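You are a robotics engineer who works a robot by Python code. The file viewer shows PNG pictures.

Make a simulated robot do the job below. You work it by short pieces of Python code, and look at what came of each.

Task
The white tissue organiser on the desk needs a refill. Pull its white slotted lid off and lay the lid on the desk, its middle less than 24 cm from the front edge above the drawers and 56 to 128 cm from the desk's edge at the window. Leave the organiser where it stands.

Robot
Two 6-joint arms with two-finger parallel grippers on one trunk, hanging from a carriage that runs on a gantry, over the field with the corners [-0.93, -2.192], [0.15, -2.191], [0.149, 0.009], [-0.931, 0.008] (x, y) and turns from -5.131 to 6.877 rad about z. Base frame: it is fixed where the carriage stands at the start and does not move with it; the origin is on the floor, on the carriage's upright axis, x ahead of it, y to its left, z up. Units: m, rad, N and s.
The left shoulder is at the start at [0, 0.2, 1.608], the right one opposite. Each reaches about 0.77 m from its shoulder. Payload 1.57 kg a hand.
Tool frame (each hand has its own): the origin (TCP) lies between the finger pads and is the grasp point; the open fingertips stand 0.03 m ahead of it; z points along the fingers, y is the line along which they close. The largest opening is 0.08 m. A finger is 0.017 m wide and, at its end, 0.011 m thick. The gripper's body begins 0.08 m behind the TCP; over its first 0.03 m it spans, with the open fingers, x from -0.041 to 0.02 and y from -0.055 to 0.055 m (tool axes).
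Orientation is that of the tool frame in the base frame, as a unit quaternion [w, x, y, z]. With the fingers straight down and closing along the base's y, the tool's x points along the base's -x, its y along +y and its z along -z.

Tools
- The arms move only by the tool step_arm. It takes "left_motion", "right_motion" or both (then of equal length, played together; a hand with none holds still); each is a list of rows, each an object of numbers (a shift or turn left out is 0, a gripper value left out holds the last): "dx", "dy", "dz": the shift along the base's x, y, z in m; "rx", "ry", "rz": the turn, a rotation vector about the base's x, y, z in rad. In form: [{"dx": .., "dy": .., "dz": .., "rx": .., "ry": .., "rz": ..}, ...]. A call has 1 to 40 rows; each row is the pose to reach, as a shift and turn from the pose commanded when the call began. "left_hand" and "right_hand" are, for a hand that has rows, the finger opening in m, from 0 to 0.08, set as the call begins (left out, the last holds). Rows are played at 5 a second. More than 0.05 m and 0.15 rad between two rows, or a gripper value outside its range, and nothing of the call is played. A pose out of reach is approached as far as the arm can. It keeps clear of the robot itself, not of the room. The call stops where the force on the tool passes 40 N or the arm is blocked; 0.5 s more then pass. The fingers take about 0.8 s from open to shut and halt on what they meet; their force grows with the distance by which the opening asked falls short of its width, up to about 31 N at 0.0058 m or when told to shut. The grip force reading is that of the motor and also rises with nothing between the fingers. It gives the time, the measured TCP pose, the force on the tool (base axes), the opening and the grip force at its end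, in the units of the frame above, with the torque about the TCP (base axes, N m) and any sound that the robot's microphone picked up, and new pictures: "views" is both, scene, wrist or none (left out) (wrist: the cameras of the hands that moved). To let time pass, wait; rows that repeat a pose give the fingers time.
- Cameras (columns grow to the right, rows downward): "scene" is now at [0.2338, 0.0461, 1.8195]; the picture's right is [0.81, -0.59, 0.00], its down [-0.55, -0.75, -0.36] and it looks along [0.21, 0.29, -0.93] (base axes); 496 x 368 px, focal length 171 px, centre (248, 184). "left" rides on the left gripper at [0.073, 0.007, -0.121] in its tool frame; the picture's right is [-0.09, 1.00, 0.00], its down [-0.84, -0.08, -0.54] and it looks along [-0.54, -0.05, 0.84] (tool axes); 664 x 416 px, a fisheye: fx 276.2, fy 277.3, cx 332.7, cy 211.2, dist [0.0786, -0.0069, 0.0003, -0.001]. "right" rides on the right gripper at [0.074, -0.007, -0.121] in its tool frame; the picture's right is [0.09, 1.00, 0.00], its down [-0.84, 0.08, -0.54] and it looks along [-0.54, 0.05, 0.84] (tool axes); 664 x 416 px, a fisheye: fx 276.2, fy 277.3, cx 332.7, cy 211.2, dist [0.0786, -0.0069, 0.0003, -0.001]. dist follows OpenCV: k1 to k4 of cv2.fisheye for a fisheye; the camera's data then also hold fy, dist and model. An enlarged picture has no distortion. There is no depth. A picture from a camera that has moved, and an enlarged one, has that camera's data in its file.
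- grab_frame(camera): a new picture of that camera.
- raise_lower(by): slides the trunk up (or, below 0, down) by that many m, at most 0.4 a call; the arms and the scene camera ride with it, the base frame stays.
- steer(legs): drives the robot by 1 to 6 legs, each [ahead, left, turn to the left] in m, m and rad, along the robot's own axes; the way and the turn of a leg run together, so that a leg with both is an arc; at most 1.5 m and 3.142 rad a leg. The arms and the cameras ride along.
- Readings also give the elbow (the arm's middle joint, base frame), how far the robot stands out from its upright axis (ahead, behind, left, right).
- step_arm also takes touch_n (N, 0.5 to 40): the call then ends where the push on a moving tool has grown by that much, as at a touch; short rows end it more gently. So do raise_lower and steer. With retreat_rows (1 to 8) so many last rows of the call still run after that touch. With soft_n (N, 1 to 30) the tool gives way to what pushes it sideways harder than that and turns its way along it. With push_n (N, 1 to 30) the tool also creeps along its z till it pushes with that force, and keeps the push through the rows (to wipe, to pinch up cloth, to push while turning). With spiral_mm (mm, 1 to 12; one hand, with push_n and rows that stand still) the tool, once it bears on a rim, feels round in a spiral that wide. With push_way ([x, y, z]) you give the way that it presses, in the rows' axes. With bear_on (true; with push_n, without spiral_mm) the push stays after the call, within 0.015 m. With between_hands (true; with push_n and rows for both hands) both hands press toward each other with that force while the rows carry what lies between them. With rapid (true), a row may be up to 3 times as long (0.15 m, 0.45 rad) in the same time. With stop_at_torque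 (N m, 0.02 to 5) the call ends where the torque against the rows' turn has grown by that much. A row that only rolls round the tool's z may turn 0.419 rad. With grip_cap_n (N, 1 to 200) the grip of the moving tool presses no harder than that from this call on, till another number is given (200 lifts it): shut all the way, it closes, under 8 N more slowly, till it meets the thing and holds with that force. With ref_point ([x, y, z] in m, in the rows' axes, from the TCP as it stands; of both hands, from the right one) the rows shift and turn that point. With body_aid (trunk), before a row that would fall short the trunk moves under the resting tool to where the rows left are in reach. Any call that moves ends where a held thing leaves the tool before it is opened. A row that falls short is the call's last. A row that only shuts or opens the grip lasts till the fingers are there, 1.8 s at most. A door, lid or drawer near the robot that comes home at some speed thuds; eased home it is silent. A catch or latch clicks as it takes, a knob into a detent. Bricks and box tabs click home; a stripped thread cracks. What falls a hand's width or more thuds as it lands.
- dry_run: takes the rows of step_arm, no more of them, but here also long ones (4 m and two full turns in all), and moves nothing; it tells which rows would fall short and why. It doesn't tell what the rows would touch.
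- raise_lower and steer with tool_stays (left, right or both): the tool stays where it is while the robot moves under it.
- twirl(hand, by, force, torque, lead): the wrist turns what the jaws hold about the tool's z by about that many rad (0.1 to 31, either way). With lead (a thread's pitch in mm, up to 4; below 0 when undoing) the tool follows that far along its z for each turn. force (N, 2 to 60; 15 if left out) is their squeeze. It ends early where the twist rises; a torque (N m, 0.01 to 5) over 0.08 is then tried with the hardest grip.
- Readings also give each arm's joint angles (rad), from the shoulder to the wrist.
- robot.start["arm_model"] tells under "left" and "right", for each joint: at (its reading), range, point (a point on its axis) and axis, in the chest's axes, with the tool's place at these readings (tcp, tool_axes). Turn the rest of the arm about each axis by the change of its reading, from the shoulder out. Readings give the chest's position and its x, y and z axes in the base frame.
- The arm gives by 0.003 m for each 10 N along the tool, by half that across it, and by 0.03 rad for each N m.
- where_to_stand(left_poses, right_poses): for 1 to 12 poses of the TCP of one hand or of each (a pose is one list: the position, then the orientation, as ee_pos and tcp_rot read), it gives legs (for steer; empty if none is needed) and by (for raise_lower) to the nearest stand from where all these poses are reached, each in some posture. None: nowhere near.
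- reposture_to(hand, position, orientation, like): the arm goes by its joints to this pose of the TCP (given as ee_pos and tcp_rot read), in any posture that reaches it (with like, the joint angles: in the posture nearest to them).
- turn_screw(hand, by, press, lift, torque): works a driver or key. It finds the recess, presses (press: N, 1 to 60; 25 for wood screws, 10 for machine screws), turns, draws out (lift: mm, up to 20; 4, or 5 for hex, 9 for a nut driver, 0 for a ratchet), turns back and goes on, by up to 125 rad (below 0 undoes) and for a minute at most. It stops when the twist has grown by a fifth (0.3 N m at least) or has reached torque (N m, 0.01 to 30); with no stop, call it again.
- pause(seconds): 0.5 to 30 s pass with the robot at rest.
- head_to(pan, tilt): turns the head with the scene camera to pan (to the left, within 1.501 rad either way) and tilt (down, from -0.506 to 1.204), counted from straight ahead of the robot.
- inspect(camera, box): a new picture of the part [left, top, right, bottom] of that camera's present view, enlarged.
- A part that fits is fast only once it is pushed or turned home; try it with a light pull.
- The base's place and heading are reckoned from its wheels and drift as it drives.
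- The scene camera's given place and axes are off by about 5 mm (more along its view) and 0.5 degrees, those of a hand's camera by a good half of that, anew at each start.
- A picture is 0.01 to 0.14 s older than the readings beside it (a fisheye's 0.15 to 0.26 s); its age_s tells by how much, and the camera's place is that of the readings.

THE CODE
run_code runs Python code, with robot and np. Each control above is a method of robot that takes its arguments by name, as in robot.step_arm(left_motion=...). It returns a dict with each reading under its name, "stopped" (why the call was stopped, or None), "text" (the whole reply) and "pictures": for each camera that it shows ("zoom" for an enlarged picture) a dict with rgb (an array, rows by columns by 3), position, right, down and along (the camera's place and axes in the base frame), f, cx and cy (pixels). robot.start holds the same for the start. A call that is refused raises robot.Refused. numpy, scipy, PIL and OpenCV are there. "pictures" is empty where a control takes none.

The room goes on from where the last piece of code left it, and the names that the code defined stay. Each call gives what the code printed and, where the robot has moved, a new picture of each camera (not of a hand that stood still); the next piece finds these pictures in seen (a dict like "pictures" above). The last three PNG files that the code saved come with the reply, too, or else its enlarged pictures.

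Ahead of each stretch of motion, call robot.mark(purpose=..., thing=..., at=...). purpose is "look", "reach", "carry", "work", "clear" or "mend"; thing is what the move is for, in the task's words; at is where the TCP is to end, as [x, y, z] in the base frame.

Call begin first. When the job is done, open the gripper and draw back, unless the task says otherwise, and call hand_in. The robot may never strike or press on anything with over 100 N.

Request:
begin()

```text
The code runs in /workdir/runs/start0.
t: 0.0
left_ee_pos: [0.3204, 0.1992, 1.0094]
left_tcp_rot: [0.247, 0.0, 0.969, 0.001]
left_ft_force: [0.1, 0.9, 0.9]
left_moment: [0.02, 0.0, -0.05]
left_gripper_width: 0.08
left_gripper_force: 0.0
left_joint angles: [0.0, -0.124, 0.0, 1.421, 0.0, -0.798, 0.0]
left_elbow: [-0.0038, 0.2003, 1.2997]
right_ee_pos: [0.3359, 0.0053, 1.0103]
right_tcp_rot: [0.001, 0.0, 1.0, 0.0]
right_ft_force: [1.0, 0.4, 0.7]
right_moment: [-0.02, 0.01, -0.01]
right_gripper_width: 0.0799
right_gripper_force: 0.0
right_joint angles: [-0.548, 0.698, 0.0, 0.262, 0.0, -0.96, 0.548]
right_elbow: [0.1887, -0.0827, 1.3951]
trunk travel left (down, up): [-0.607, 0.029]
robot x, y, heading: [-0.0001, -0.0014, 0.005]
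stands out: [0.386, 0.094, 0.263, 0.286]
chest position: [-0.0005, -0.0001, 1.6086]
chest axes: [[1.0, 0.0, 0.0], [0.0, 1.0, 0.0], [0.0, 0.0, 1.0]]
head pan, tilt: [0.939, 1.201]
at 0 s; pictures: scene, right, left
```

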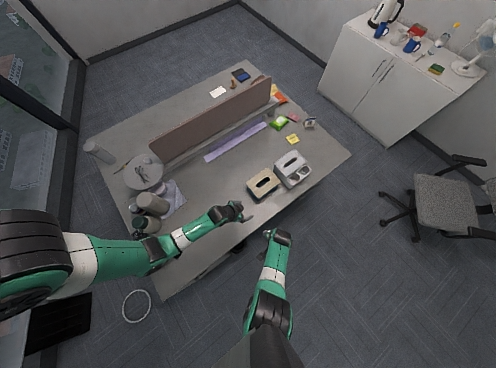

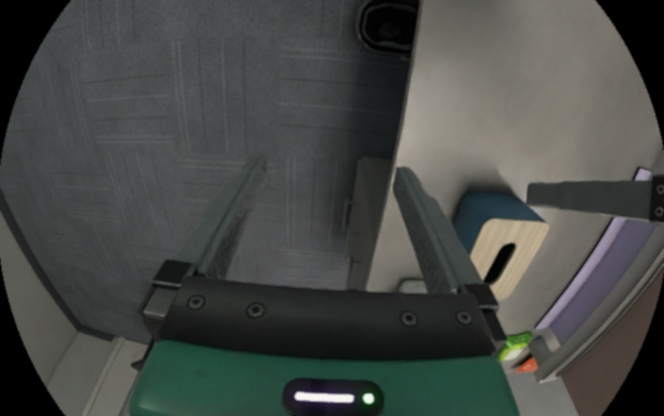

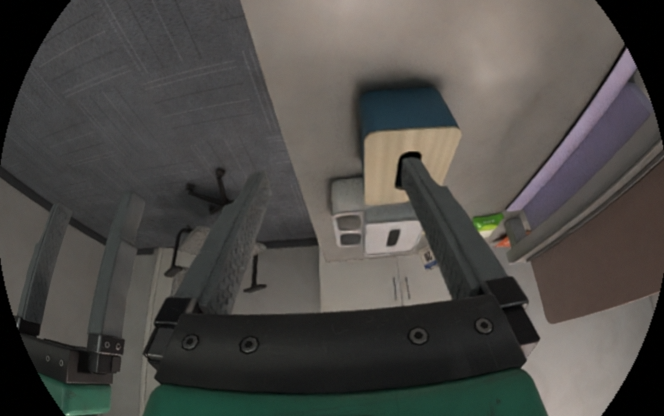

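```python
print(robot.start.keys())
print(robot.start['arm_model'])
for k,v in robot.start['pictures'].items():
    print(k,{a:b for a,b in v.items() if a!='rgb'})
z1=robot.inspect(camera='scene',box=[240,135,330,205])
z2=robot.inspect(camera='scene',box=[70,50,370,310])
print(z1['text'])
print({a:b for a,b in z1['pictures']['zoom'].items() if a!='rgb'}, z1['pictures']['zoom']['rgb'].shape)
z3=robot.inspect(camera='left',box=[310,160,440,270])
```

```text
dict_keys(['stopped', 'text', 't', 'left_ee_pos', 'left_tcp_rot', 'left_ft_force', 'left_moment', 'left_gripper_width', 'left_gripper_force', 'left_joint angles', 'left_elbow', 'right_ee_pos', 'right_tcp_rot', 'right_ft_force', 'right_moment', 'right_gripper_width', 'right_gripper_force', 'right_joint angles', 'right_elbow', 'trunk travel left (down, up)', 'robot x, y, heading', 'stands out', 'chest position', 'chest axes', 'head pan, tilt', 'pictures', 'arm_model'])
{'left': {'at': [0.0, -0.12392, 0.0, 1.42105, 0.0, -0.79709, -0.00017], 'range': [[-1.8675, 1.8675], [-1.15192, 2.16421], [0.0, 0.0], [0.03491, 2.56563], [-2.86234, 2.86234], [-0.95993, 2.00713], [-3.00197, 3.00197]], 'point': [[0.0, 0.1996, 0.0952], [0.0, 0.1996, 0.0], [-0.0112, 0.1996, -0.0902], [-0.0043, 0.1996, -0.3047], [0.0591, 0.1996, -0.3572], [0.213, 0.1996, -0.4004], [0.2466, 0.1996, -0.4619]], 'axis': [[0.0, 0.0, 1.0], [0.0001, -1.0, 0.0], [0.0, 0.0, 0.0], [0.0001, -1.0, 0.0], [-0.9628, -0.0001, 0.2704], [0.0001, -1.0, 0.0001], [-0.4794, 0.0, 0.8776]], 'slides': [False, False, False, False, False, False, False], 'tcp': [0.3209, 0.1996, -0.5979], 'tool_axes': [[-0.8776, 0.0, -0.4794], [0.0, 1.0, 0.0], [0.4794, 0.0, -0.8776]]}, 'right': {'at': [-0.54873, 0.69883, 0.0, 0.26128, 0.0, -0.95993, 0.54873], 'range': [[-1.8675, 1.8675], [-1.15192, 2.16421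], [0.0, 0.0], [0.03491, 2.56563], [-2.86234, 2.86234], [-0.95993, 2.00713], [-3.00197, 3.00197]], 'point': [[0.0, -0.1996, 0.0952], [0.0, -0.1996, 0.0], [0.0499, -0.1691, -0.0695], [0.1881, -0.0846, -0.2104], [0.2243, -0.0624, -0.2809], [0.336, 0.0059, -0.3726], [0.3361, 0.0059, -0.4426]], 'axis': [[0.0, 0.0, -1.0], [0.5217, -0.8532, 0.0], [0.0, 0.0, 0.0], [0.5217, -0.8532, 0.0], [0.6989, 0.4274, -0.5735], [0.5217, -0.8531, 0.0], [0.0001, 0.0, -1.0]], 'slides': [False, False, False, False, False, False, False], 'tcp': [0.3361, 0.0059, -0.5976], 'tool_axes': [[-1.0, -0.0001, -0.0001], [-0.0001, 1.0, 0.0], [0.0001, 0.0, -1.0]]}}
scene {'position': array([0.2338, 0.0461, 1.8195]), 'right': array([ 0.8068, -0.5908,  0.    ]), 'down': array([-0.5506, -0.752 , -0.3624]), 'along': array([ 0.2141,  0.2924, -0.932 ]), 'f': 170.8, 'cx': 248.0, 'cy': 184.0, 'age_s': 0.05}
right {'position': array([ 2.6040e-01, -8.0000e-04,  1.1319e+00]), 'right': array([-0.0927,  0.9957, -0.0012]), 'down': array([0.8368, 0.0786, 0.5419]), 'along': array([ 0.5396,  0.0492, -0.8405]), 'f': 276.2, 'cx': 332.7, 'cy': 211.2, 'fy': 277.3, 'dist': array([ 0.0786, -0.0069,  0.0003, -0.001 ]), 'model': 'fisheye', 'age_s': 0.205}
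left {'position': array([0.1979, 0.2064, 1.0814]), 'right': array([0.0811, 0.9957, 0.0447]), 'down': array([ 0.4745, -0.0779,  0.8768]), 'along': array([ 0.8765, -0.0498, -0.4788]), 'f': 276.2, 'cx': 332.7, 'cy': 211.2, 'fy': 277.3, 'dist': array([ 0.0786, -0.0069,  0.0003, -0.001 ]), 'model': 'fisheye', 'age_s': 0.188}
5.26 times; it has an f, cx and cy of its own
{'position': array([0.2338, 0.0461, 1.8195]), 'right': array([ 0.8068, -0.5908,  0.    ]), 'down': array([-0.5506, -0.752 , -0.3624]), 'along': array([ 0.2141,  0.2924, -0.932 ]), 'f': 897.7, 'cx': 53.5, 'cy': 257.6, 'age_s': 0.05} (368, 496, 3)
at 0 s; pictures: 002_zoom.png, 003_zoom.png, 004_zoom.png
```

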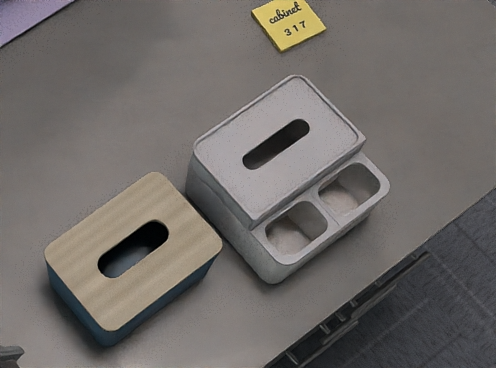

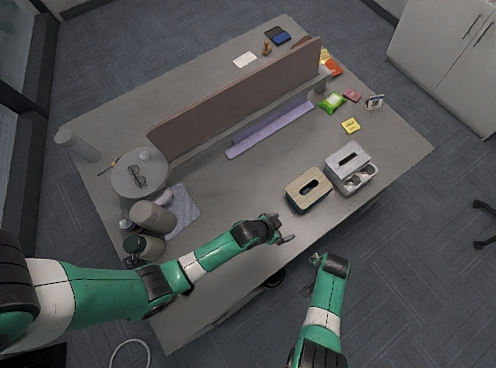

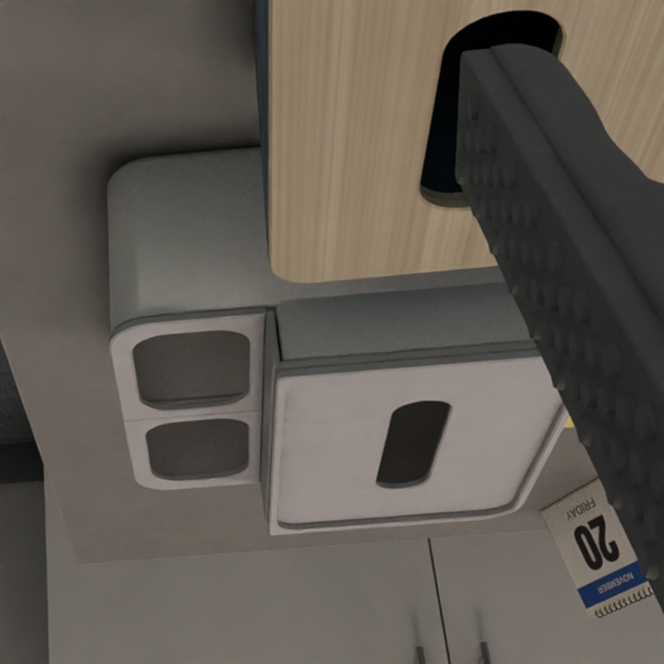

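```python
import cv2
from PIL import Image
from scipy.spatial.transform import Rotation as Rot
def save(p,name,s=1):
    im=p['rgb'] if isinstance(p,dict) else p
    if s!=1: im=cv2.resize(im,None,fx=s,fy=s,interpolation=cv2.INTER_CUBIC)
    Image.fromarray(im).save(name)
def ray(p,u,v):
    if p.get('model')=='fisheye':
        K=np.array([[p['f'],0,p['cx']],[0,p['fy'],p['cy']],[0,0,1.]])
        xy=cv2.fisheye.undistortPoints(np.array([[[u,v]]],float),K,np.array(p['dist'],float))[0,0]
    else:
        xy=[(u-p['cx'])/p['f'],(v-p['cy'])/p.get('fy',p['f'])]
    d=xy[0]*np.array(p['right'])+xy[1]*np.array(p['down'])+np.array(p['along'])
    return np.array(p['position']),d/np.linalg.norm(d)
def onz(p,u,v,z):
    o,d=ray(p,u,v); return o+d*(z-o[2])/d[2]
def tri(*obs):
    A=np.zeros((3,3));b=np.zeros(3);rs=[]
    for p,u,v in obs:
        o,d=ray(p,u,v);M=np.eye(3)-np.outer(d,d);A+=M;b+=M@o;rs.append((o,M))
    X=np.linalg.solve(A,b)
    return X,[float(np.linalg.norm(M@(X-o))) for o,M in rs]
def proj(p,X):
    q=np.array(X)-p['position'];c=np.array([q@p['right'],q@p['down'],q@p['along']])
    if p.get('model')=='fisheye':
        K=np.array([[p['f'],0,p['cx']],[0,p['fy'],p['cy']],[0,0,1.]])
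        return cv2.fisheye.projectPoints(c.reshape(1,1,3),np.zeros(3),np.zeros(3),K,np.array(p['dist'],float))[0][0,0]
    return np.array([p['cx']+p['f']*c[0]/c[2],p['cy']+p.get('fy',p['f'])*c[1]/c[2]])
def zoom(cam,box):
    return robot.inspect(camera=cam,box=box)['pictures']['zoom']
np.set_printoptions(precision=4,suppress=True)
S1=z1['pictures']['zoom'];S2=z2['pictures']['zoom'];L1=z3['pictures']['zoom']
print({a:b for a,b in L1.items() if a!='rgb'})
S3=zoom('scene',[266,146,322,192]); save(S3,'a.png',2.5)
print({a:b for a,b in S3.items() if a!='rgb'})
L2=zoom('left',[350,200,420,265]); save(L2,'b.png',1.5)
R1=zoom('right',[330,140,560,320]); save(R1,'c.png',1.5)
print({a:b for a,b in R1.items() if a!='rgb'})
```

```text
{'position': array([0.1979, 0.2064, 1.0814]), 'right': array([0.0811, 0.9957, 0.0447]), 'down': array([ 0.4745, -0.0779,  0.8768]), 'along': array([ 0.8765, -0.0498, -0.4788]), 'f': 1348.7, 'cx': 111.9, 'cy': 312.0, 'age_s': 0.188}
{'position': array([0.2338, 0.0461, 1.8195]), 'right': array([ 0.8068, -0.5908,  0.    ]), 'down': array([-0.5506, -0.752 , -0.3624]), 'along': array([ 0.2141,  0.2924, -0.932 ]), 'f': 1366.1, 'cx': -120.0, 'cy': 304.0, 'age_s': 0.05}
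{'position': array([ 0.2604, -0.0008,  1.1319]), 'right': array([-0.0927,  0.9957, -0.0012]), 'down': array([0.8368, 0.0786, 0.5419]), 'along': array([ 0.5396,  0.0492, -0.8405]), 'f': 621.6, 'cx': 6.2, 'cy': 274.5, 'age_s': 0.205}
at 0 s; pictures: a.png, b.png, c.png
```

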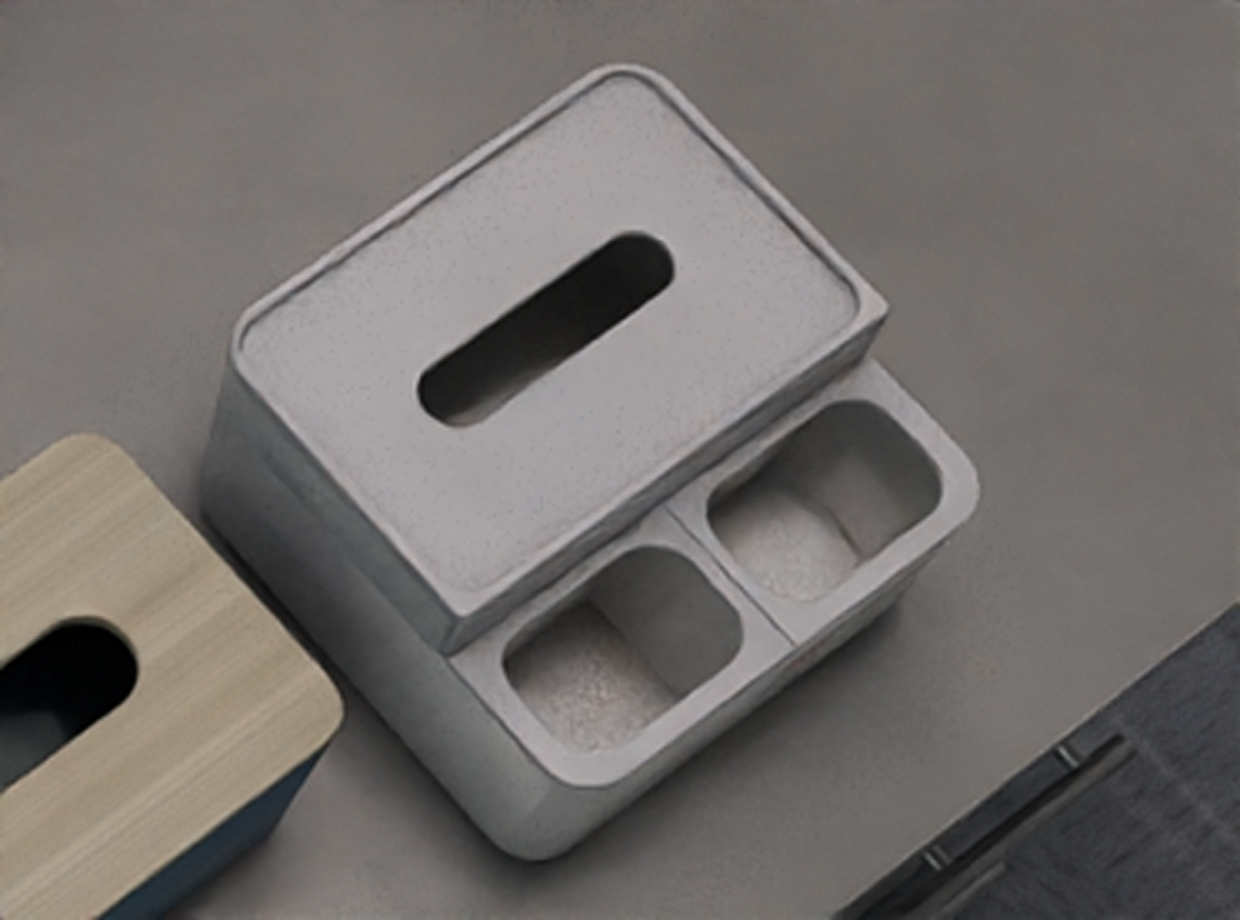

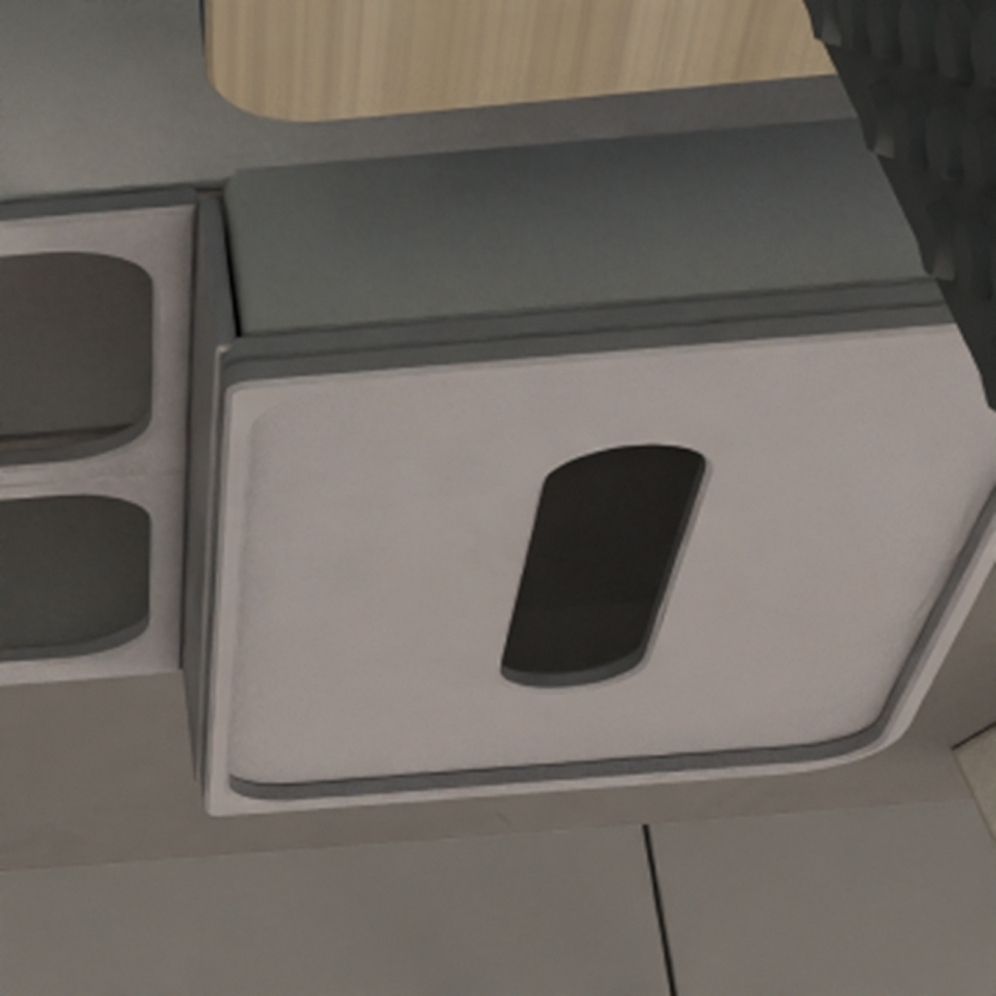

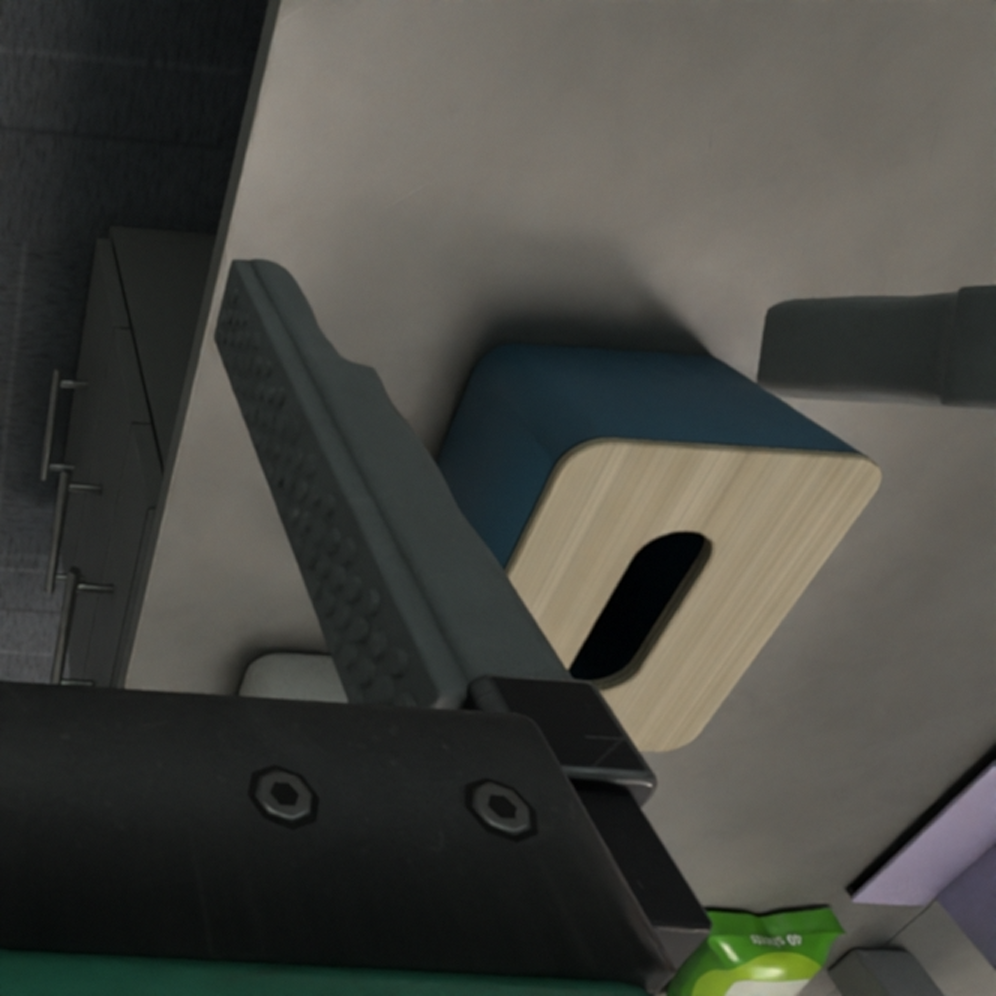

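```python
def c(p,u,v,s): return (p,(u+.5)/s-.5,(v+.5)/s-.5)
for n,a,b in [('fn',(461,616),(232,387)),('ff',(888,306),(208,815)),('slot n',(428,415),(632,446)),('slot f',(665,243),(565,686)),('bin top n',(447,659),(195,206)),('bin top f',(872,358),(181,670))]:
    print(n,*tri(c(S3,*a,2.5),c(L2,*b,1.5)))
# wood box
for n,a,b in [('slot n',(101,272),(680,533)),('corner bn',(44,250),(877,463)),('corner fn',(110,331),(577,446))]:
    print(n,*tri((S1,*a),c(R1,*b,1.5)))
S4=zoom('scene',[70,50,370,310]); save(S4,'a.png',2.5)
L3=zoom('left',[220,0,480,280]); save(L3,'b.png',1.5)
S5=zoom('scene',[130,150,290,310]); save(S5,'c.png',2.5)
```

```text
fn [0.6704 0.2451 0.8591] [0.0028784928372640513, 0.0028784928372639538]
ff [0.85   0.246  0.8598] [0.003287875738661207, 0.0032878757386611973]
slot n [0.7096 0.3053 0.8549] [0.002212688505217105, 0.0022126885052170184]
slot f [0.8121 0.307  0.8538] [0.00283271465566335, 0.002832714655663483]
bin top n [0.6703 0.2427 0.8301] [0.0027815229285350716, 0.0027815229285351323]
bin top f [0.8515 0.2426 0.8306] [0.0019430466580326053, 0.0019430466580326138]
slot n [0.4969 0.3123 0.8199] [0.0013636847546574012, 0.0013636847546573214]
corner bn [0.4568 0.3763 0.8184] [0.0038473927639830242, 0.0038473927639830646]
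corner fn [0.4602 0.2498 0.817 ] [0.0032946779797713927, 0.0032946779797713046]
at 0 s; pictures: a.png, b.png, c.png
```

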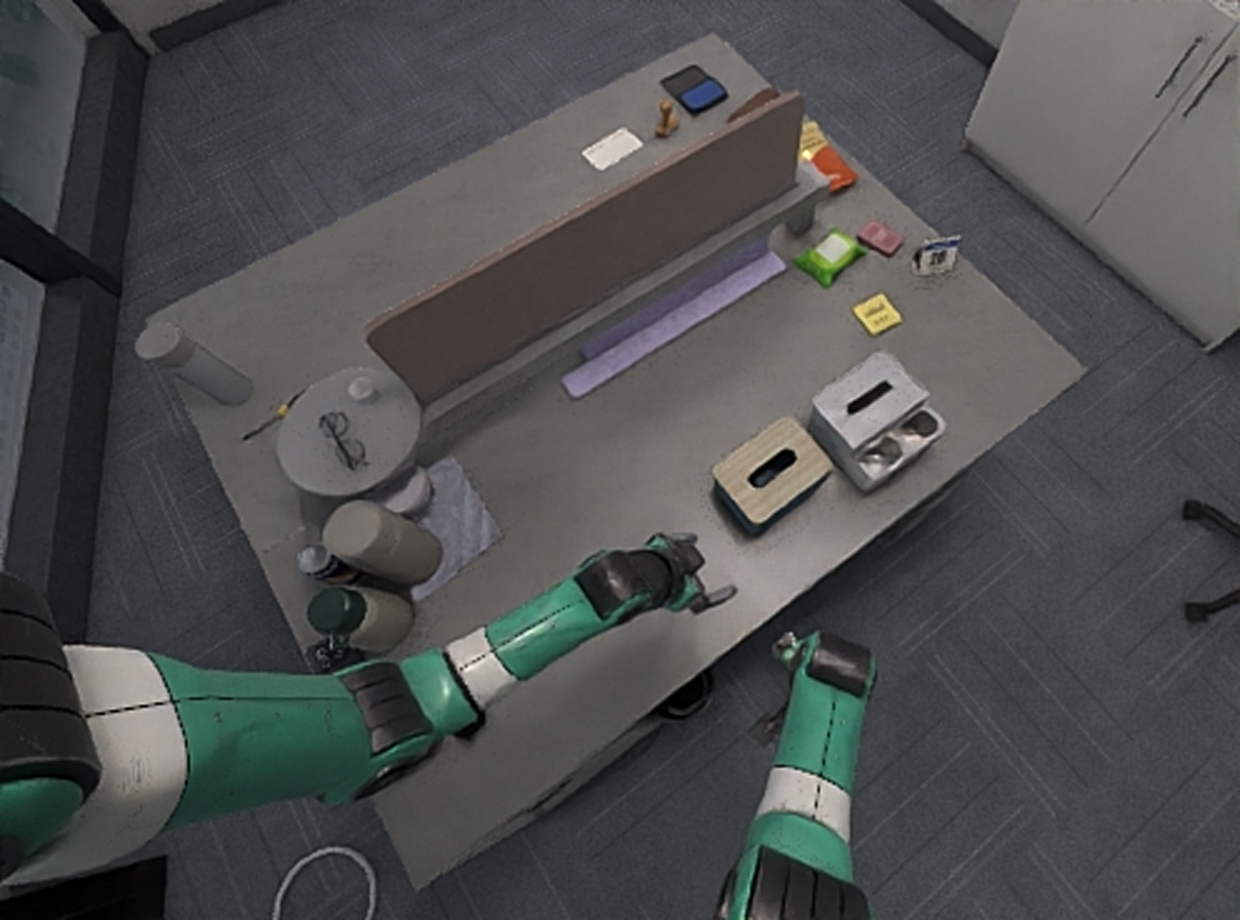

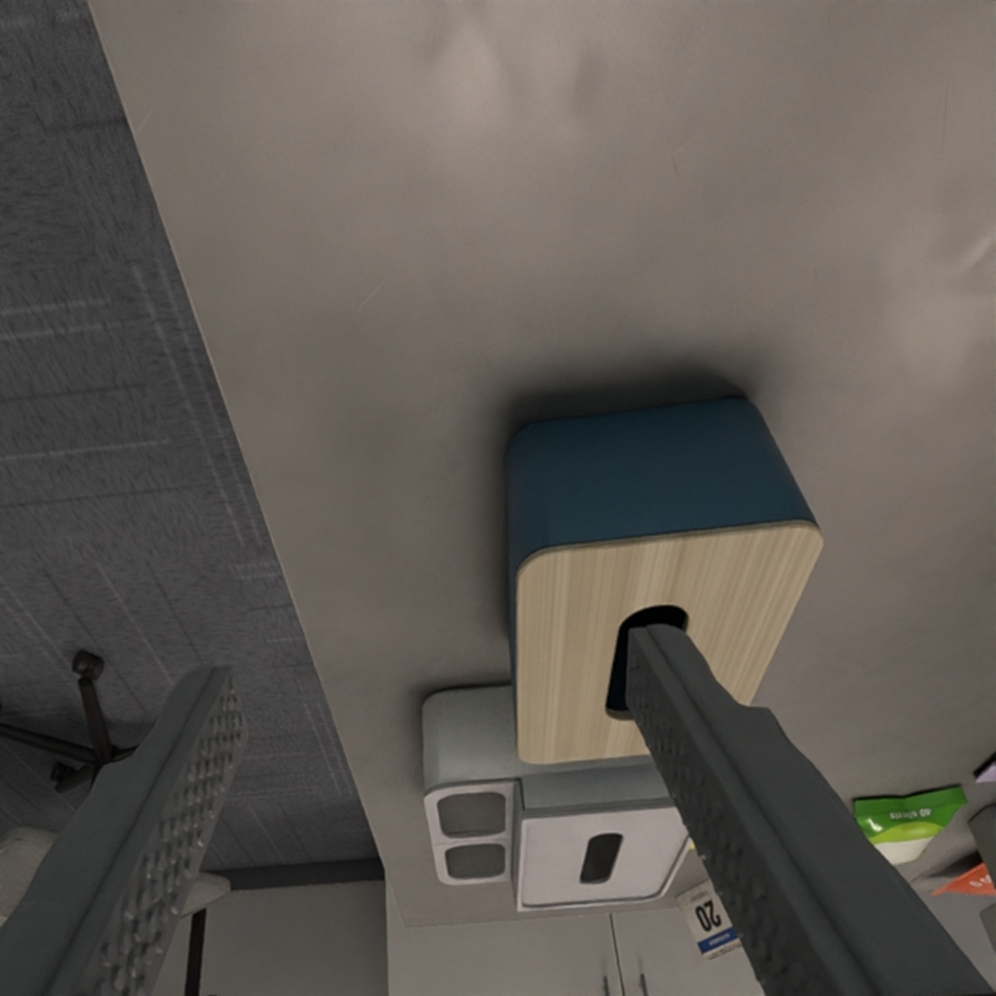

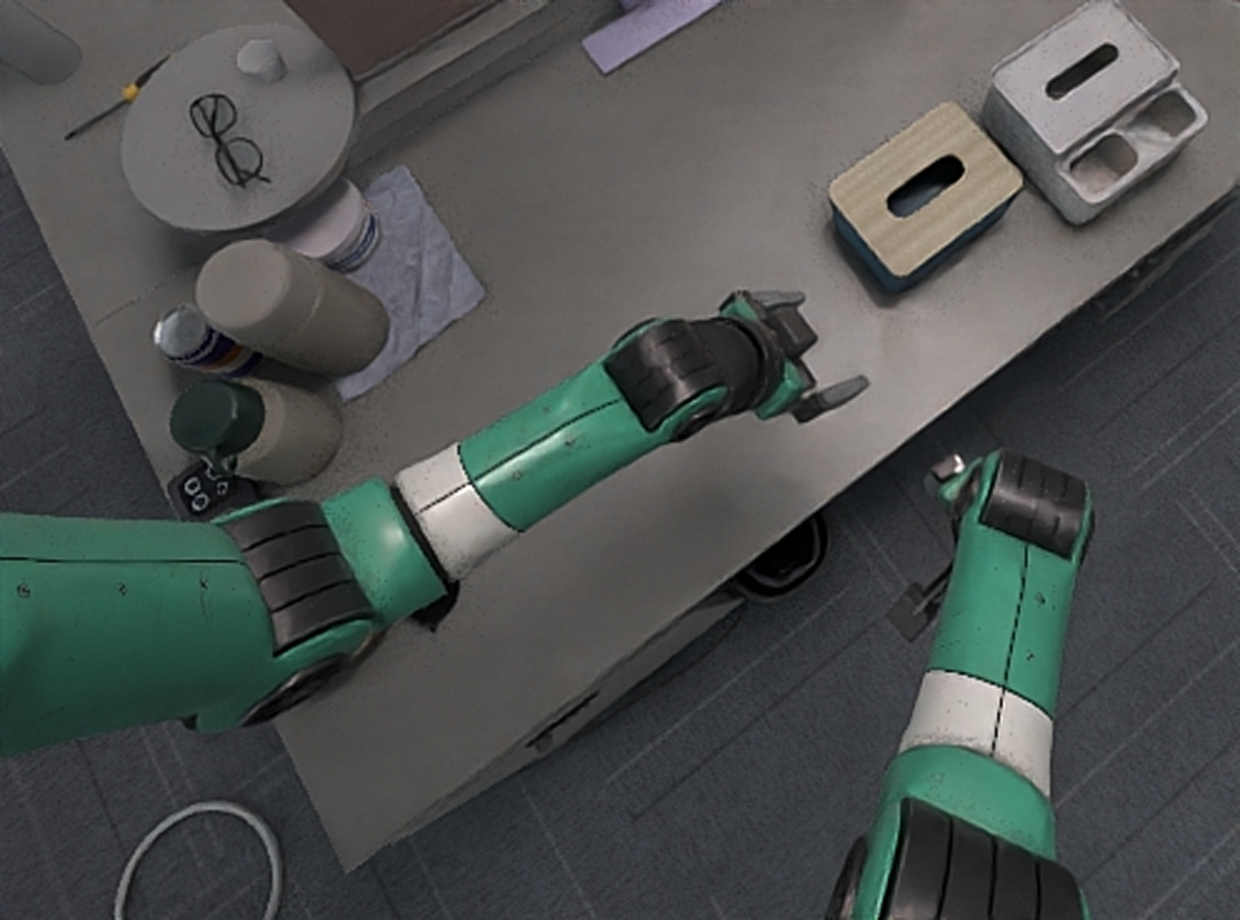

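```python
print('far front corner',*tri(c(S4,1086,371,2.5),c(L3,405,927,1.5)))
print('far front corner',*tri(c(S4,1086,371,2.5),(L1,77,563)))
print('wood base bn',*tri((S1,50,285),c(L3,744,398,1.5)))
print('wood base fn',*tri((S1,102,347),c(L3,517,428,1.5),c(R1,491,348,1.5)))
print('org base fn',*tri(c(S3,528,860,2.5),(L1,120,168),c(R1,252,659,1.5)))
for z in (0.72,0.73,0.74):
    print(z,[onz(*c(S4,u,v,2.5),z) for u,v in [(1086,371),(417,888),(147,319),(712,33)]])
print([onz(*c(S3,u,v,2.5),0.859) for u,v in [(461,616),(888,306),(231,352),(255,302),(590,76),(668,80)]])
print([onz(*c(S3,u,v,2.5),0.8545) for u,v in [(430,370),(488,421),(612,238),(664,294)]])
print([onz(*c(L2,u,v,1.5),0.8545) for u,v in [(545,478),(706,462),(501,667),(644,658)]])
print('bins',[onz(*c(S3,u,v,2.5),0.830) for u,v in [(545,768),(628,776),(966,523),(968,458),(795,645),(665,507),(503,667),(580,750),(744,630),(650,546)]])
print('wood',[onz(S1,u,v,0.819) for u,v in [(44,250),(110,331),(222,243),(155,172)]])
print('other',[onz(*c(S4,u,v,2.5),0.73) for u,v in [(501,538),(577,398),(563,380),(400,640),(878,335)]])
```

```text
far front corner [1.2151 0.1182 0.7473] [0.006612364372452186, 0.0066123643724522235]
far front corner [1.2135 0.118  0.7491] [0.00673032723766679, 0.006730327237666732]
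wood base bn [0.4551 0.3551 0.7453] [0.0005281318865195391, 0.0005281318865194267]
wood base fn [0.4576 0.2486 0.7431] [0.004122656054737572, 0.003814001445123339, 0.004530993576031767]
org base fn [0.6826 0.1878 0.7406] [0.004377806124338763, 0.004867205076692204, 0.006119799796009063]
0.72 [array([1.2426, 0.1267, 0.72  ]), array([-0.2942,  0.1155,  0.72  ]), array([-0.3019,  1.4185,  0.72  ]), array([1.2337, 1.4475, 0.72  ])]
0.73 [array([1.2334, 0.1259, 0.73  ]), array([-0.2894,  0.1148,  0.73  ]), array([-0.297,  1.406,  0.73 ]), array([1.2246, 1.4348, 0.73  ])]
0.74 [array([1.2242, 0.1252, 0.74  ]), array([-0.2846,  0.1142,  0.74  ]), array([-0.2921,  1.3935,  0.74  ]), array([1.2155, 1.422 , 0.74  ])]
[array([0.6708, 0.2481, 0.859 ]), array([0.851 , 0.2495, 0.859 ]), array([0.6718, 0.3603, 0.859 ]), array([0.6894, 0.3696, 0.859 ]), array([0.8313, 0.3695, 0.859 ]), array([0.8509, 0.3533, 0.859 ])]
[array([0.7207, 0.3195, 0.8545]), array([0.7237, 0.2949, 0.8545]), array([0.7993, 0.3212, 0.8545]), array([0.799 , 0.296 , 0.8545])]
[array([0.719 , 0.2912, 0.8545]), array([0.7175, 0.3151, 0.8545]), array([0.7974, 0.2917, 0.8545]), array([0.798 , 0.3158, 0.8545])]
bins [array([0.6713, 0.1997, 0.83  ]), array([0.6903, 0.1824, 0.83  ]), array([0.8354, 0.1835, 0.83  ]), array([0.8521, 0.1999, 0.83  ]), array([0.7623, 0.1845, 0.83  ]), array([0.7616, 0.2445, 0.83  ]), array([0.6832, 0.2331, 0.83  ]), array([0.684 , 0.1978, 0.83  ]), array([0.7529, 0.1978, 0.83  ]), array([0.7485, 0.2371, 0.83  ])]
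wood [array([0.4602, 0.3746, 0.819 ]), array([0.4625, 0.2477, 0.819 ]), array([0.6384, 0.2554, 0.819 ]), array([0.6327, 0.3775, 0.819 ])]
other [array([0.0817, 0.5268, 0.73  ]), array([0.349 , 0.6953, 0.73  ]), array([0.3476, 0.7482, 0.73  ]), array([-0.15  ,  0.4685,  0.73  ]), array([0.9442, 0.4468, 0.73  ])]
at 0 s; pictures: none, as the robot has not moved
```

```python
from scipy.optimize import least_squares
AM=robot.start['arm_model']
def fk(h,q):
    m=AM[h];R=np.eye(3);t=np.zeros(3);pts=[]
    for i in range(7):
        p=np.array(m['point'][i]);a=np.array(m['axis'][i]);pts.append(R@p+t)
        if np.linalg.norm(a)<.5: continue
        Ri=Rot.from_rotvec(a/np.linalg.norm(a)*(q[i]-m['at'][i])).as_matrix()
        t=R@(p-Ri@p)+t;R=R@Ri
    return R@np.array(m['tcp'])+t,R@np.array(m['tool_axes']).T,pts
idx=[0,1,3,4,5,6]
def ik(h,P,R,chest,th=0,q0=None):
    m=AM[h];Rz=Rot.from_euler('z',th).as_matrix()
    Pl=Rz.T@(np.array(P)-chest);Rl=Rz.T@R
    lo=np.array(m['range'])[idx,0];hi=np.array(m['range'])[idx,1]
    def full(x): q=np.zeros(7);q[idx]=x;return q
    def f(x):
        p,r,_=fk(h,full(x));return np.r_[p-Pl,0.3*Rot.from_matrix(r@Rl.T).as_rotvec()]
    x0=np.clip(np.array(q0)[idx] if q0 is not None else [0,.6,.8,0,-.6,0],lo+1e-3,hi-1e-3)
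    s=least_squares(f,x0,bounds=(lo,hi))
    return full(s.x),float(np.linalg.norm(s.fun))
Rdown=np.diag([-1.,1,-1])
def ori(tilt,yaw=0,roll=0): return Rot.from_euler('z',yaw).as_matrix()@Rot.from_euler('y',-tilt).as_matrix()@Rdown@Rot.from_euler('z',roll).as_matrix()
def quat(R): x,y,z,w=Rot.from_matrix(R).as_quat();return [w,x,y,z]
def q2R(q): return Rot.from_quat([q[1],q[2],q[3],q[0]]).as_matrix()
print(quat(ori(.5)))
for zc in (1.35,1.3,1.25,1.2):
  ch=np.array([0.145,0.0,zc])
  print('zc',zc)
  for tl in (.5,.6,.7,.8):
    R=ori(tl);print('  L',tl,*ik('left',np.array([.765,.343,.842])-.03*R[:,2],R,ch))
  for tl in (.8,.95,1.1):
    R=ori(tl,.6);print('  R',tl,*ik('right',np.array([.762,.22,.835])-.03*R[:,2],R,ch))
RL=ori(.65);RR=ori(1.0,.6)
print(robot.where_to_stand(left_poses=[list(np.array([.765,.343,.842])-.03*RL[:,2])+quat(RL)],right_poses=[list(np.array([.762,.22,.835])-.03*RR[:,2])+quat(RR)])['text'])
```

```text
[np.float64(0.2474039592545229), np.float64(0.0), np.float64(0.9689124217106447), np.float64(0.0)]
zc 1.35
  L 0.5 [ 0.2758  0.9424  0.      0.251   0.1951 -0.6662 -0.3912] 0.045142665111492036
  L 0.6 [ 0.2874  0.9102  0.      0.251   0.2817 -0.5648 -0.4741] 0.03529996996683502
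  L 0.7 [ 0.2994  0.8741  0.      0.251   0.4126 -0.4618 -0.602 ] 0.027992082499113908
  L 0.8 [ 0.3113  0.8347  0.      0.251   0.6228 -0.3649 -0.8096] 0.02362236049303702
  R 0.8 [-0.5965  0.9053  0.      0.2513  0.0066 -0.3096 -0.0086] 0.11311766566230433
  R 0.95 [-0.5963  0.8616  0.      0.2513  0.0152 -0.1583 -0.017 ] 0.10948215650651837
  R 1.1 [-0.5959  0.8178  0.      0.2505  0.5572 -0.0064 -0.5592] 0.11181412498763349
zc 1.3
  L 0.5 [ 0.2781  1.0264  0.      0.251   0.1822 -0.7699 -0.373 ] 0.02390206552196153
  L 0.6 [ 0.2908  0.9942  0.      0.251   0.2583 -0.6671 -0.4447] 0.012260738536641282
  L 0.7 [ 0.3042  0.9568  0.      0.251   0.3699 -0.5591 -0.553 ] 0.002977858967126979
  L 0.8 [ 0.317   0.8129  0.      0.4811  0.4329 -0.5623 -0.5976] 1.9718455204675778e-09
  R 0.8 [-0.5964  0.9718  0.      0.2513  0.0058 -0.3731 -0.0077] 0.08842568835584945
  R 0.95 [-0.5963  0.9242  0.      0.2513  0.012  -0.2111 -0.0138] 0.08258216661850806
  R 1.1 [-0.596   0.8753  0.      0.2513  0.0674 -0.0463 -0.0691] 0.08308609492965267
zc 1.25
  L 0.5 [ 0.2798  1.1164  0.      0.2509  0.1706 -0.8808 -0.3551] 0.006730943987150545
  L 0.6 [ 0.2926  0.9383  0.      0.5813  0.2017 -0.9494 -0.3623] 2.2395620792112905e-08
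  L 0.7 [ 0.3048  0.8071  0.      0.7884  0.2431 -0.933  -0.3829] 1.0396143837444569e-11
  L 0.8 [ 0.317   0.7143  0.      0.8991  0.2991 -0.8615 -0.4231] 5.221003285431376e-09
  R 0.8 [-0.5964  1.0449  0.      0.2513  0.0052 -0.447  -0.007 ] 0.0669615899212208
  R 0.95 [-0.5962  0.9939  0.      0.2513  0.0098 -0.2757 -0.0115] 0.058579822608662395
  R 1.1 [-0.5961  0.9399  0.      0.2513  0.0317 -0.0974 -0.0333] 0.05683012393307039
zc 1.2
  L 0.5 [ 0.2807  1.3037  0.      0.0349  0.1758 -0.8685 -0.363 ] 0.0034914194455477237
  L 0.6 [ 0.2942  1.1162  0.      0.3907  0.2072 -0.9599 -0.369 ] 0.020139809043172443
  L 0.7 [ 0.3039  0.915   0.      0.7174  0.2425 -0.9599 -0.3747] 0.024701799346075765
  L 0.8 [ 0.3142  0.7427  0.      0.9989  0.2746 -0.9599 -0.3775] 0.015962825979444543
  R 0.8 [-0.5964  1.1241  0.      0.2513  0.0046 -0.5305 -0.0064] 0.049132352631428164
  R 0.95 [-0.5962  1.0709  0.      0.2513  0.0082 -0.3525 -0.0098] 0.03795376905036699
  R 1.1 [-0.596   1.0122  0.      0.2513  0.02   -0.1617 -0.0215] 0.033505933948103514
legs: None
by: None
at 0 s; pictures: scene
```

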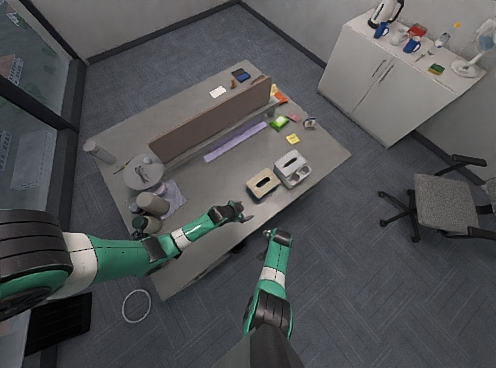

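```python
H1=zoom('scene',[245,215,305,275]); save(H1,'a.png',2)
H2=zoom('scene',[195,190,260,240]); save(H2,'b.png',2)
H3=zoom('left',[385,205,425,245]); save(H3,'c.png',1.2)
for th in (0.1,0.15,0.2,0.25):
 for zc in (1.22,1.19,1.16):
  ch=np.array([0.147,0.004,zc])
  print('th',th,'zc',zc)
  for tl in (.8,.9):
    R=ori(tl)
    for dz in (0,.03):
        q,e=ik('left',np.array([.765,.343,.842+dz])-.03*R[:,2],R,ch,th);print('  L',tl,dz,q[idx],round(e,4))
  for tl in (1.05,):
    R=ori(tl,.59);q,e=ik('right',np.array([.762,.197,.837])-.03*R[:,2],R,ch,th);print('  R',tl,q[idx],round(e,4))
```

```text
th 0.1 zc 1.22
  L 0.8 0 [ 0.1993  0.7915  0.8733  0.2721 -0.9057 -0.3824] 0.0
  L 0.8 0.03 [ 0.1981  0.8187  0.9144  0.261  -0.9599 -0.3605] 0.0096
  L 0.9 0 [ 0.21    0.7108  0.9519  0.3347 -0.815  -0.4309] 0.0
  L 0.9 0.03 [ 0.21    0.7126  1.0747  0.302  -0.9335 -0.38  ] 0.0
  R 1.05 [-0.4785  0.9796  0.2513  0.0539 -0.18   -0.0587] 0.0118
th 0.1 zc 1.19
  L 0.8 0 [ 0.1981  0.8187  0.9144  0.261  -0.9599 -0.3605] 0.0096
  L 0.8 0.03 [ 0.1967  0.8824  0.8661  0.2621 -0.9599 -0.3569] 0.0257
  L 0.9 0 [ 0.21    0.7126  1.0747  0.302  -0.9335 -0.38  ] 0.0
  L 0.9 0.03 [ 0.2073  0.7421  1.0974  0.2932 -0.9599 -0.3608] 0.0127
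  R 1.05 [-0.4784  0.9646  0.3992  0.0325 -0.3139 -0.0366] 0.0
th 0.1 zc 1.16
  L 0.8 0 [ 0.1967  0.8824  0.8661  0.2621 -0.9599 -0.3569] 0.0257
  L 0.8 0.03 [ 0.197   0.9811  0.7643  0.2671 -0.9599 -0.3606] 0.0404
  L 0.9 0 [ 0.2073  0.7421  1.0974  0.2932 -0.9599 -0.3608] 0.0127
  L 0.9 0.03 [ 0.2043  0.7834  1.0861  0.2905 -0.9599 -0.3504] 0.0289
  R 1.05 [-0.4784  0.8854  0.6988  0.0197 -0.5342 -0.0227] 0.0
th 0.15 zc 1.22
  L 0.8 0 [ 0.1457  0.852   0.7503  0.2834 -0.8447 -0.4003] 0.0
  L 0.8 0.03 [ 0.1455  0.8508  0.8732  0.2581 -0.9599 -0.359 ] 0.002
  L 0.9 0 [ 0.1561  0.7639  0.8475  0.3478 -0.7654 -0.4498] 0.0
  L 0.9 0.03 [ 0.1561  0.7584  0.9849  0.3086 -0.8904 -0.3921] 0.0
  R 1.05 [-0.4375  0.9724  0.2513  0.0124 -0.1733 -0.0134] 0.0038
th 0.15 zc 1.19
  L 0.8 0 [ 0.1455  0.8508  0.8732  0.2581 -0.9599 -0.359 ] 0.002
  L 0.8 0.03 [ 0.1443  0.9178  0.8192  0.2596 -0.9599 -0.3563] 0.0176
  L 0.9 0 [ 0.1561  0.7584  0.9849  0.3086 -0.8904 -0.3921] 0.0
  L 0.9 0.03 [ 0.1549  0.7797  1.0475  0.2913 -0.9599 -0.3612] 0.0062
  R 1.05 [-0.4374  0.8564  0.6307  0.0051 -0.437  -0.0059] 0.0
th 0.15 zc 1.16
  L 0.8 0 [ 0.1443  0.9178  0.8192  0.2596 -0.9599 -0.3563] 0.0176
  L 0.8 0.03 [ 0.1447  1.0162  0.7176  0.2642 -0.9599 -0.3598] 0.0316
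  L 0.9 0 [ 0.1549  0.7797  1.0475  0.2913 -0.9599 -0.3612] 0.0062
  L 0.9 0.03 [ 0.1523  0.8261  1.0276  0.2894 -0.9599 -0.3522] 0.0221
  R 1.05 [-0.4374  0.8254  0.8224  0.0039 -0.5977 -0.0044] 0.0
th 0.2 zc 1.22
  L 0.8 0 [ 0.0933  0.9315  0.5838  0.3056 -0.7607 -0.4322] 0.0
  L 0.8 0.03 [ 0.0933  0.9036  0.77    0.2653 -0.9127 -0.3722] 0.0
  L 0.9 0 [ 0.1034  0.8273  0.7195  0.37   -0.704  -0.4799] 0.0
  L 0.9 0.03 [ 0.1034  0.8099  0.8819  0.3196 -0.8405 -0.4096] 0.0
  R 1.05 [-0.3959  0.8547  0.5024 -0.0171 -0.307   0.0193] 0.0
th 0.2 zc 1.19
  L 0.8 0 [ 0.0933  0.9036  0.77    0.2653 -0.9127 -0.3722] 0.0
  L 0.8 0.03 [ 0.0927  0.9471  0.7818  0.2571 -0.9599 -0.3555] 0.0093
  L 0.9 0 [ 0.1034  0.8099  0.8819  0.3196 -0.8405 -0.4096] 0.0
  L 0.9 0.03 [ 0.1034  0.8161  0.9959  0.2908 -0.9552 -0.3635] 0.0
  R 1.05 [-0.3959  0.7886  0.7696 -0.0106 -0.5082  0.0122] 0.0
th 0.2 zc 1.16
  L 0.8 0 [ 0.0927  0.9471  0.7818  0.2571 -0.9599 -0.3555] 0.0093
  L 0.8 0.03 [ 0.0929  1.0413  0.6861  0.261  -0.9599 -0.3581] 0.0226
  L 0.9 0 [ 0.1034  0.8161  0.9959  0.2908 -0.9552 -0.3635] 0.0
  L 0.9 0.03 [ 0.1012  0.8656  0.9738  0.2886 -0.9599 -0.3544] 0.0148
  R 1.05 [-0.3959  0.7741  0.9257 -0.0085 -0.6497  0.0098] 0.0
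th 0.25 zc 1.22
  L 0.8 0 [ 0.0416  1.0833  0.251   0.3797 -0.5877 -0.5266] 0.0018
  L 0.8 0.03 [ 0.0419  0.9804  0.6073  0.2837 -0.8296 -0.4009] 0.0
  L 0.9 0 [ 0.0518  0.9138  0.5386  0.4148 -0.6162 -0.5363] 0.0
  L 0.9 0.03 [ 0.0518  0.8704  0.7581  0.3375 -0.7801 -0.4357] 0.0
  R 1.05 [-0.3537  0.7679  0.6824 -0.0306 -0.4003  0.0351] 0.0
th 0.25 zc 1.19
  L 0.8 0 [ 0.0419  0.9804  0.6073  0.2837 -0.8296 -0.4009] 0.0
  L 0.8 0.03 [ 0.0419  0.9712  0.752   0.2549 -0.9599 -0.3548] 0.0007
  L 0.9 0 [ 0.0518  0.8704  0.7581  0.3375 -0.7801 -0.4357] 0.0
  L 0.9 0.03 [ 0.0518  0.8671  0.8915  0.301  -0.9036 -0.3811] 0.0
  R 1.05 [-0.3537  0.7329  0.8804 -0.0223 -0.5634  0.0257] 0.0
th 0.25 zc 1.16
  L 0.8 0 [ 0.0419  0.9712  0.752   0.2549 -0.9599 -0.3548] 0.0007
  L 0.8 0.03 [ 0.0418  1.0603  0.664   0.2581 -0.9599 -0.3564] 0.0135
  L 0.9 0 [ 0.0518  0.8671  0.8915  0.301  -0.9036 -0.3811] 0.0
  L 0.9 0.03 [ 0.0509  0.901   0.926   0.2881 -0.9599 -0.3568] 0.0072
  R 1.05 [-0.3537  0.7279  1.0169 -0.0186 -0.6948  0.0212] 0.0
at 0 s; pictures: a.png, b.png, c.png
```

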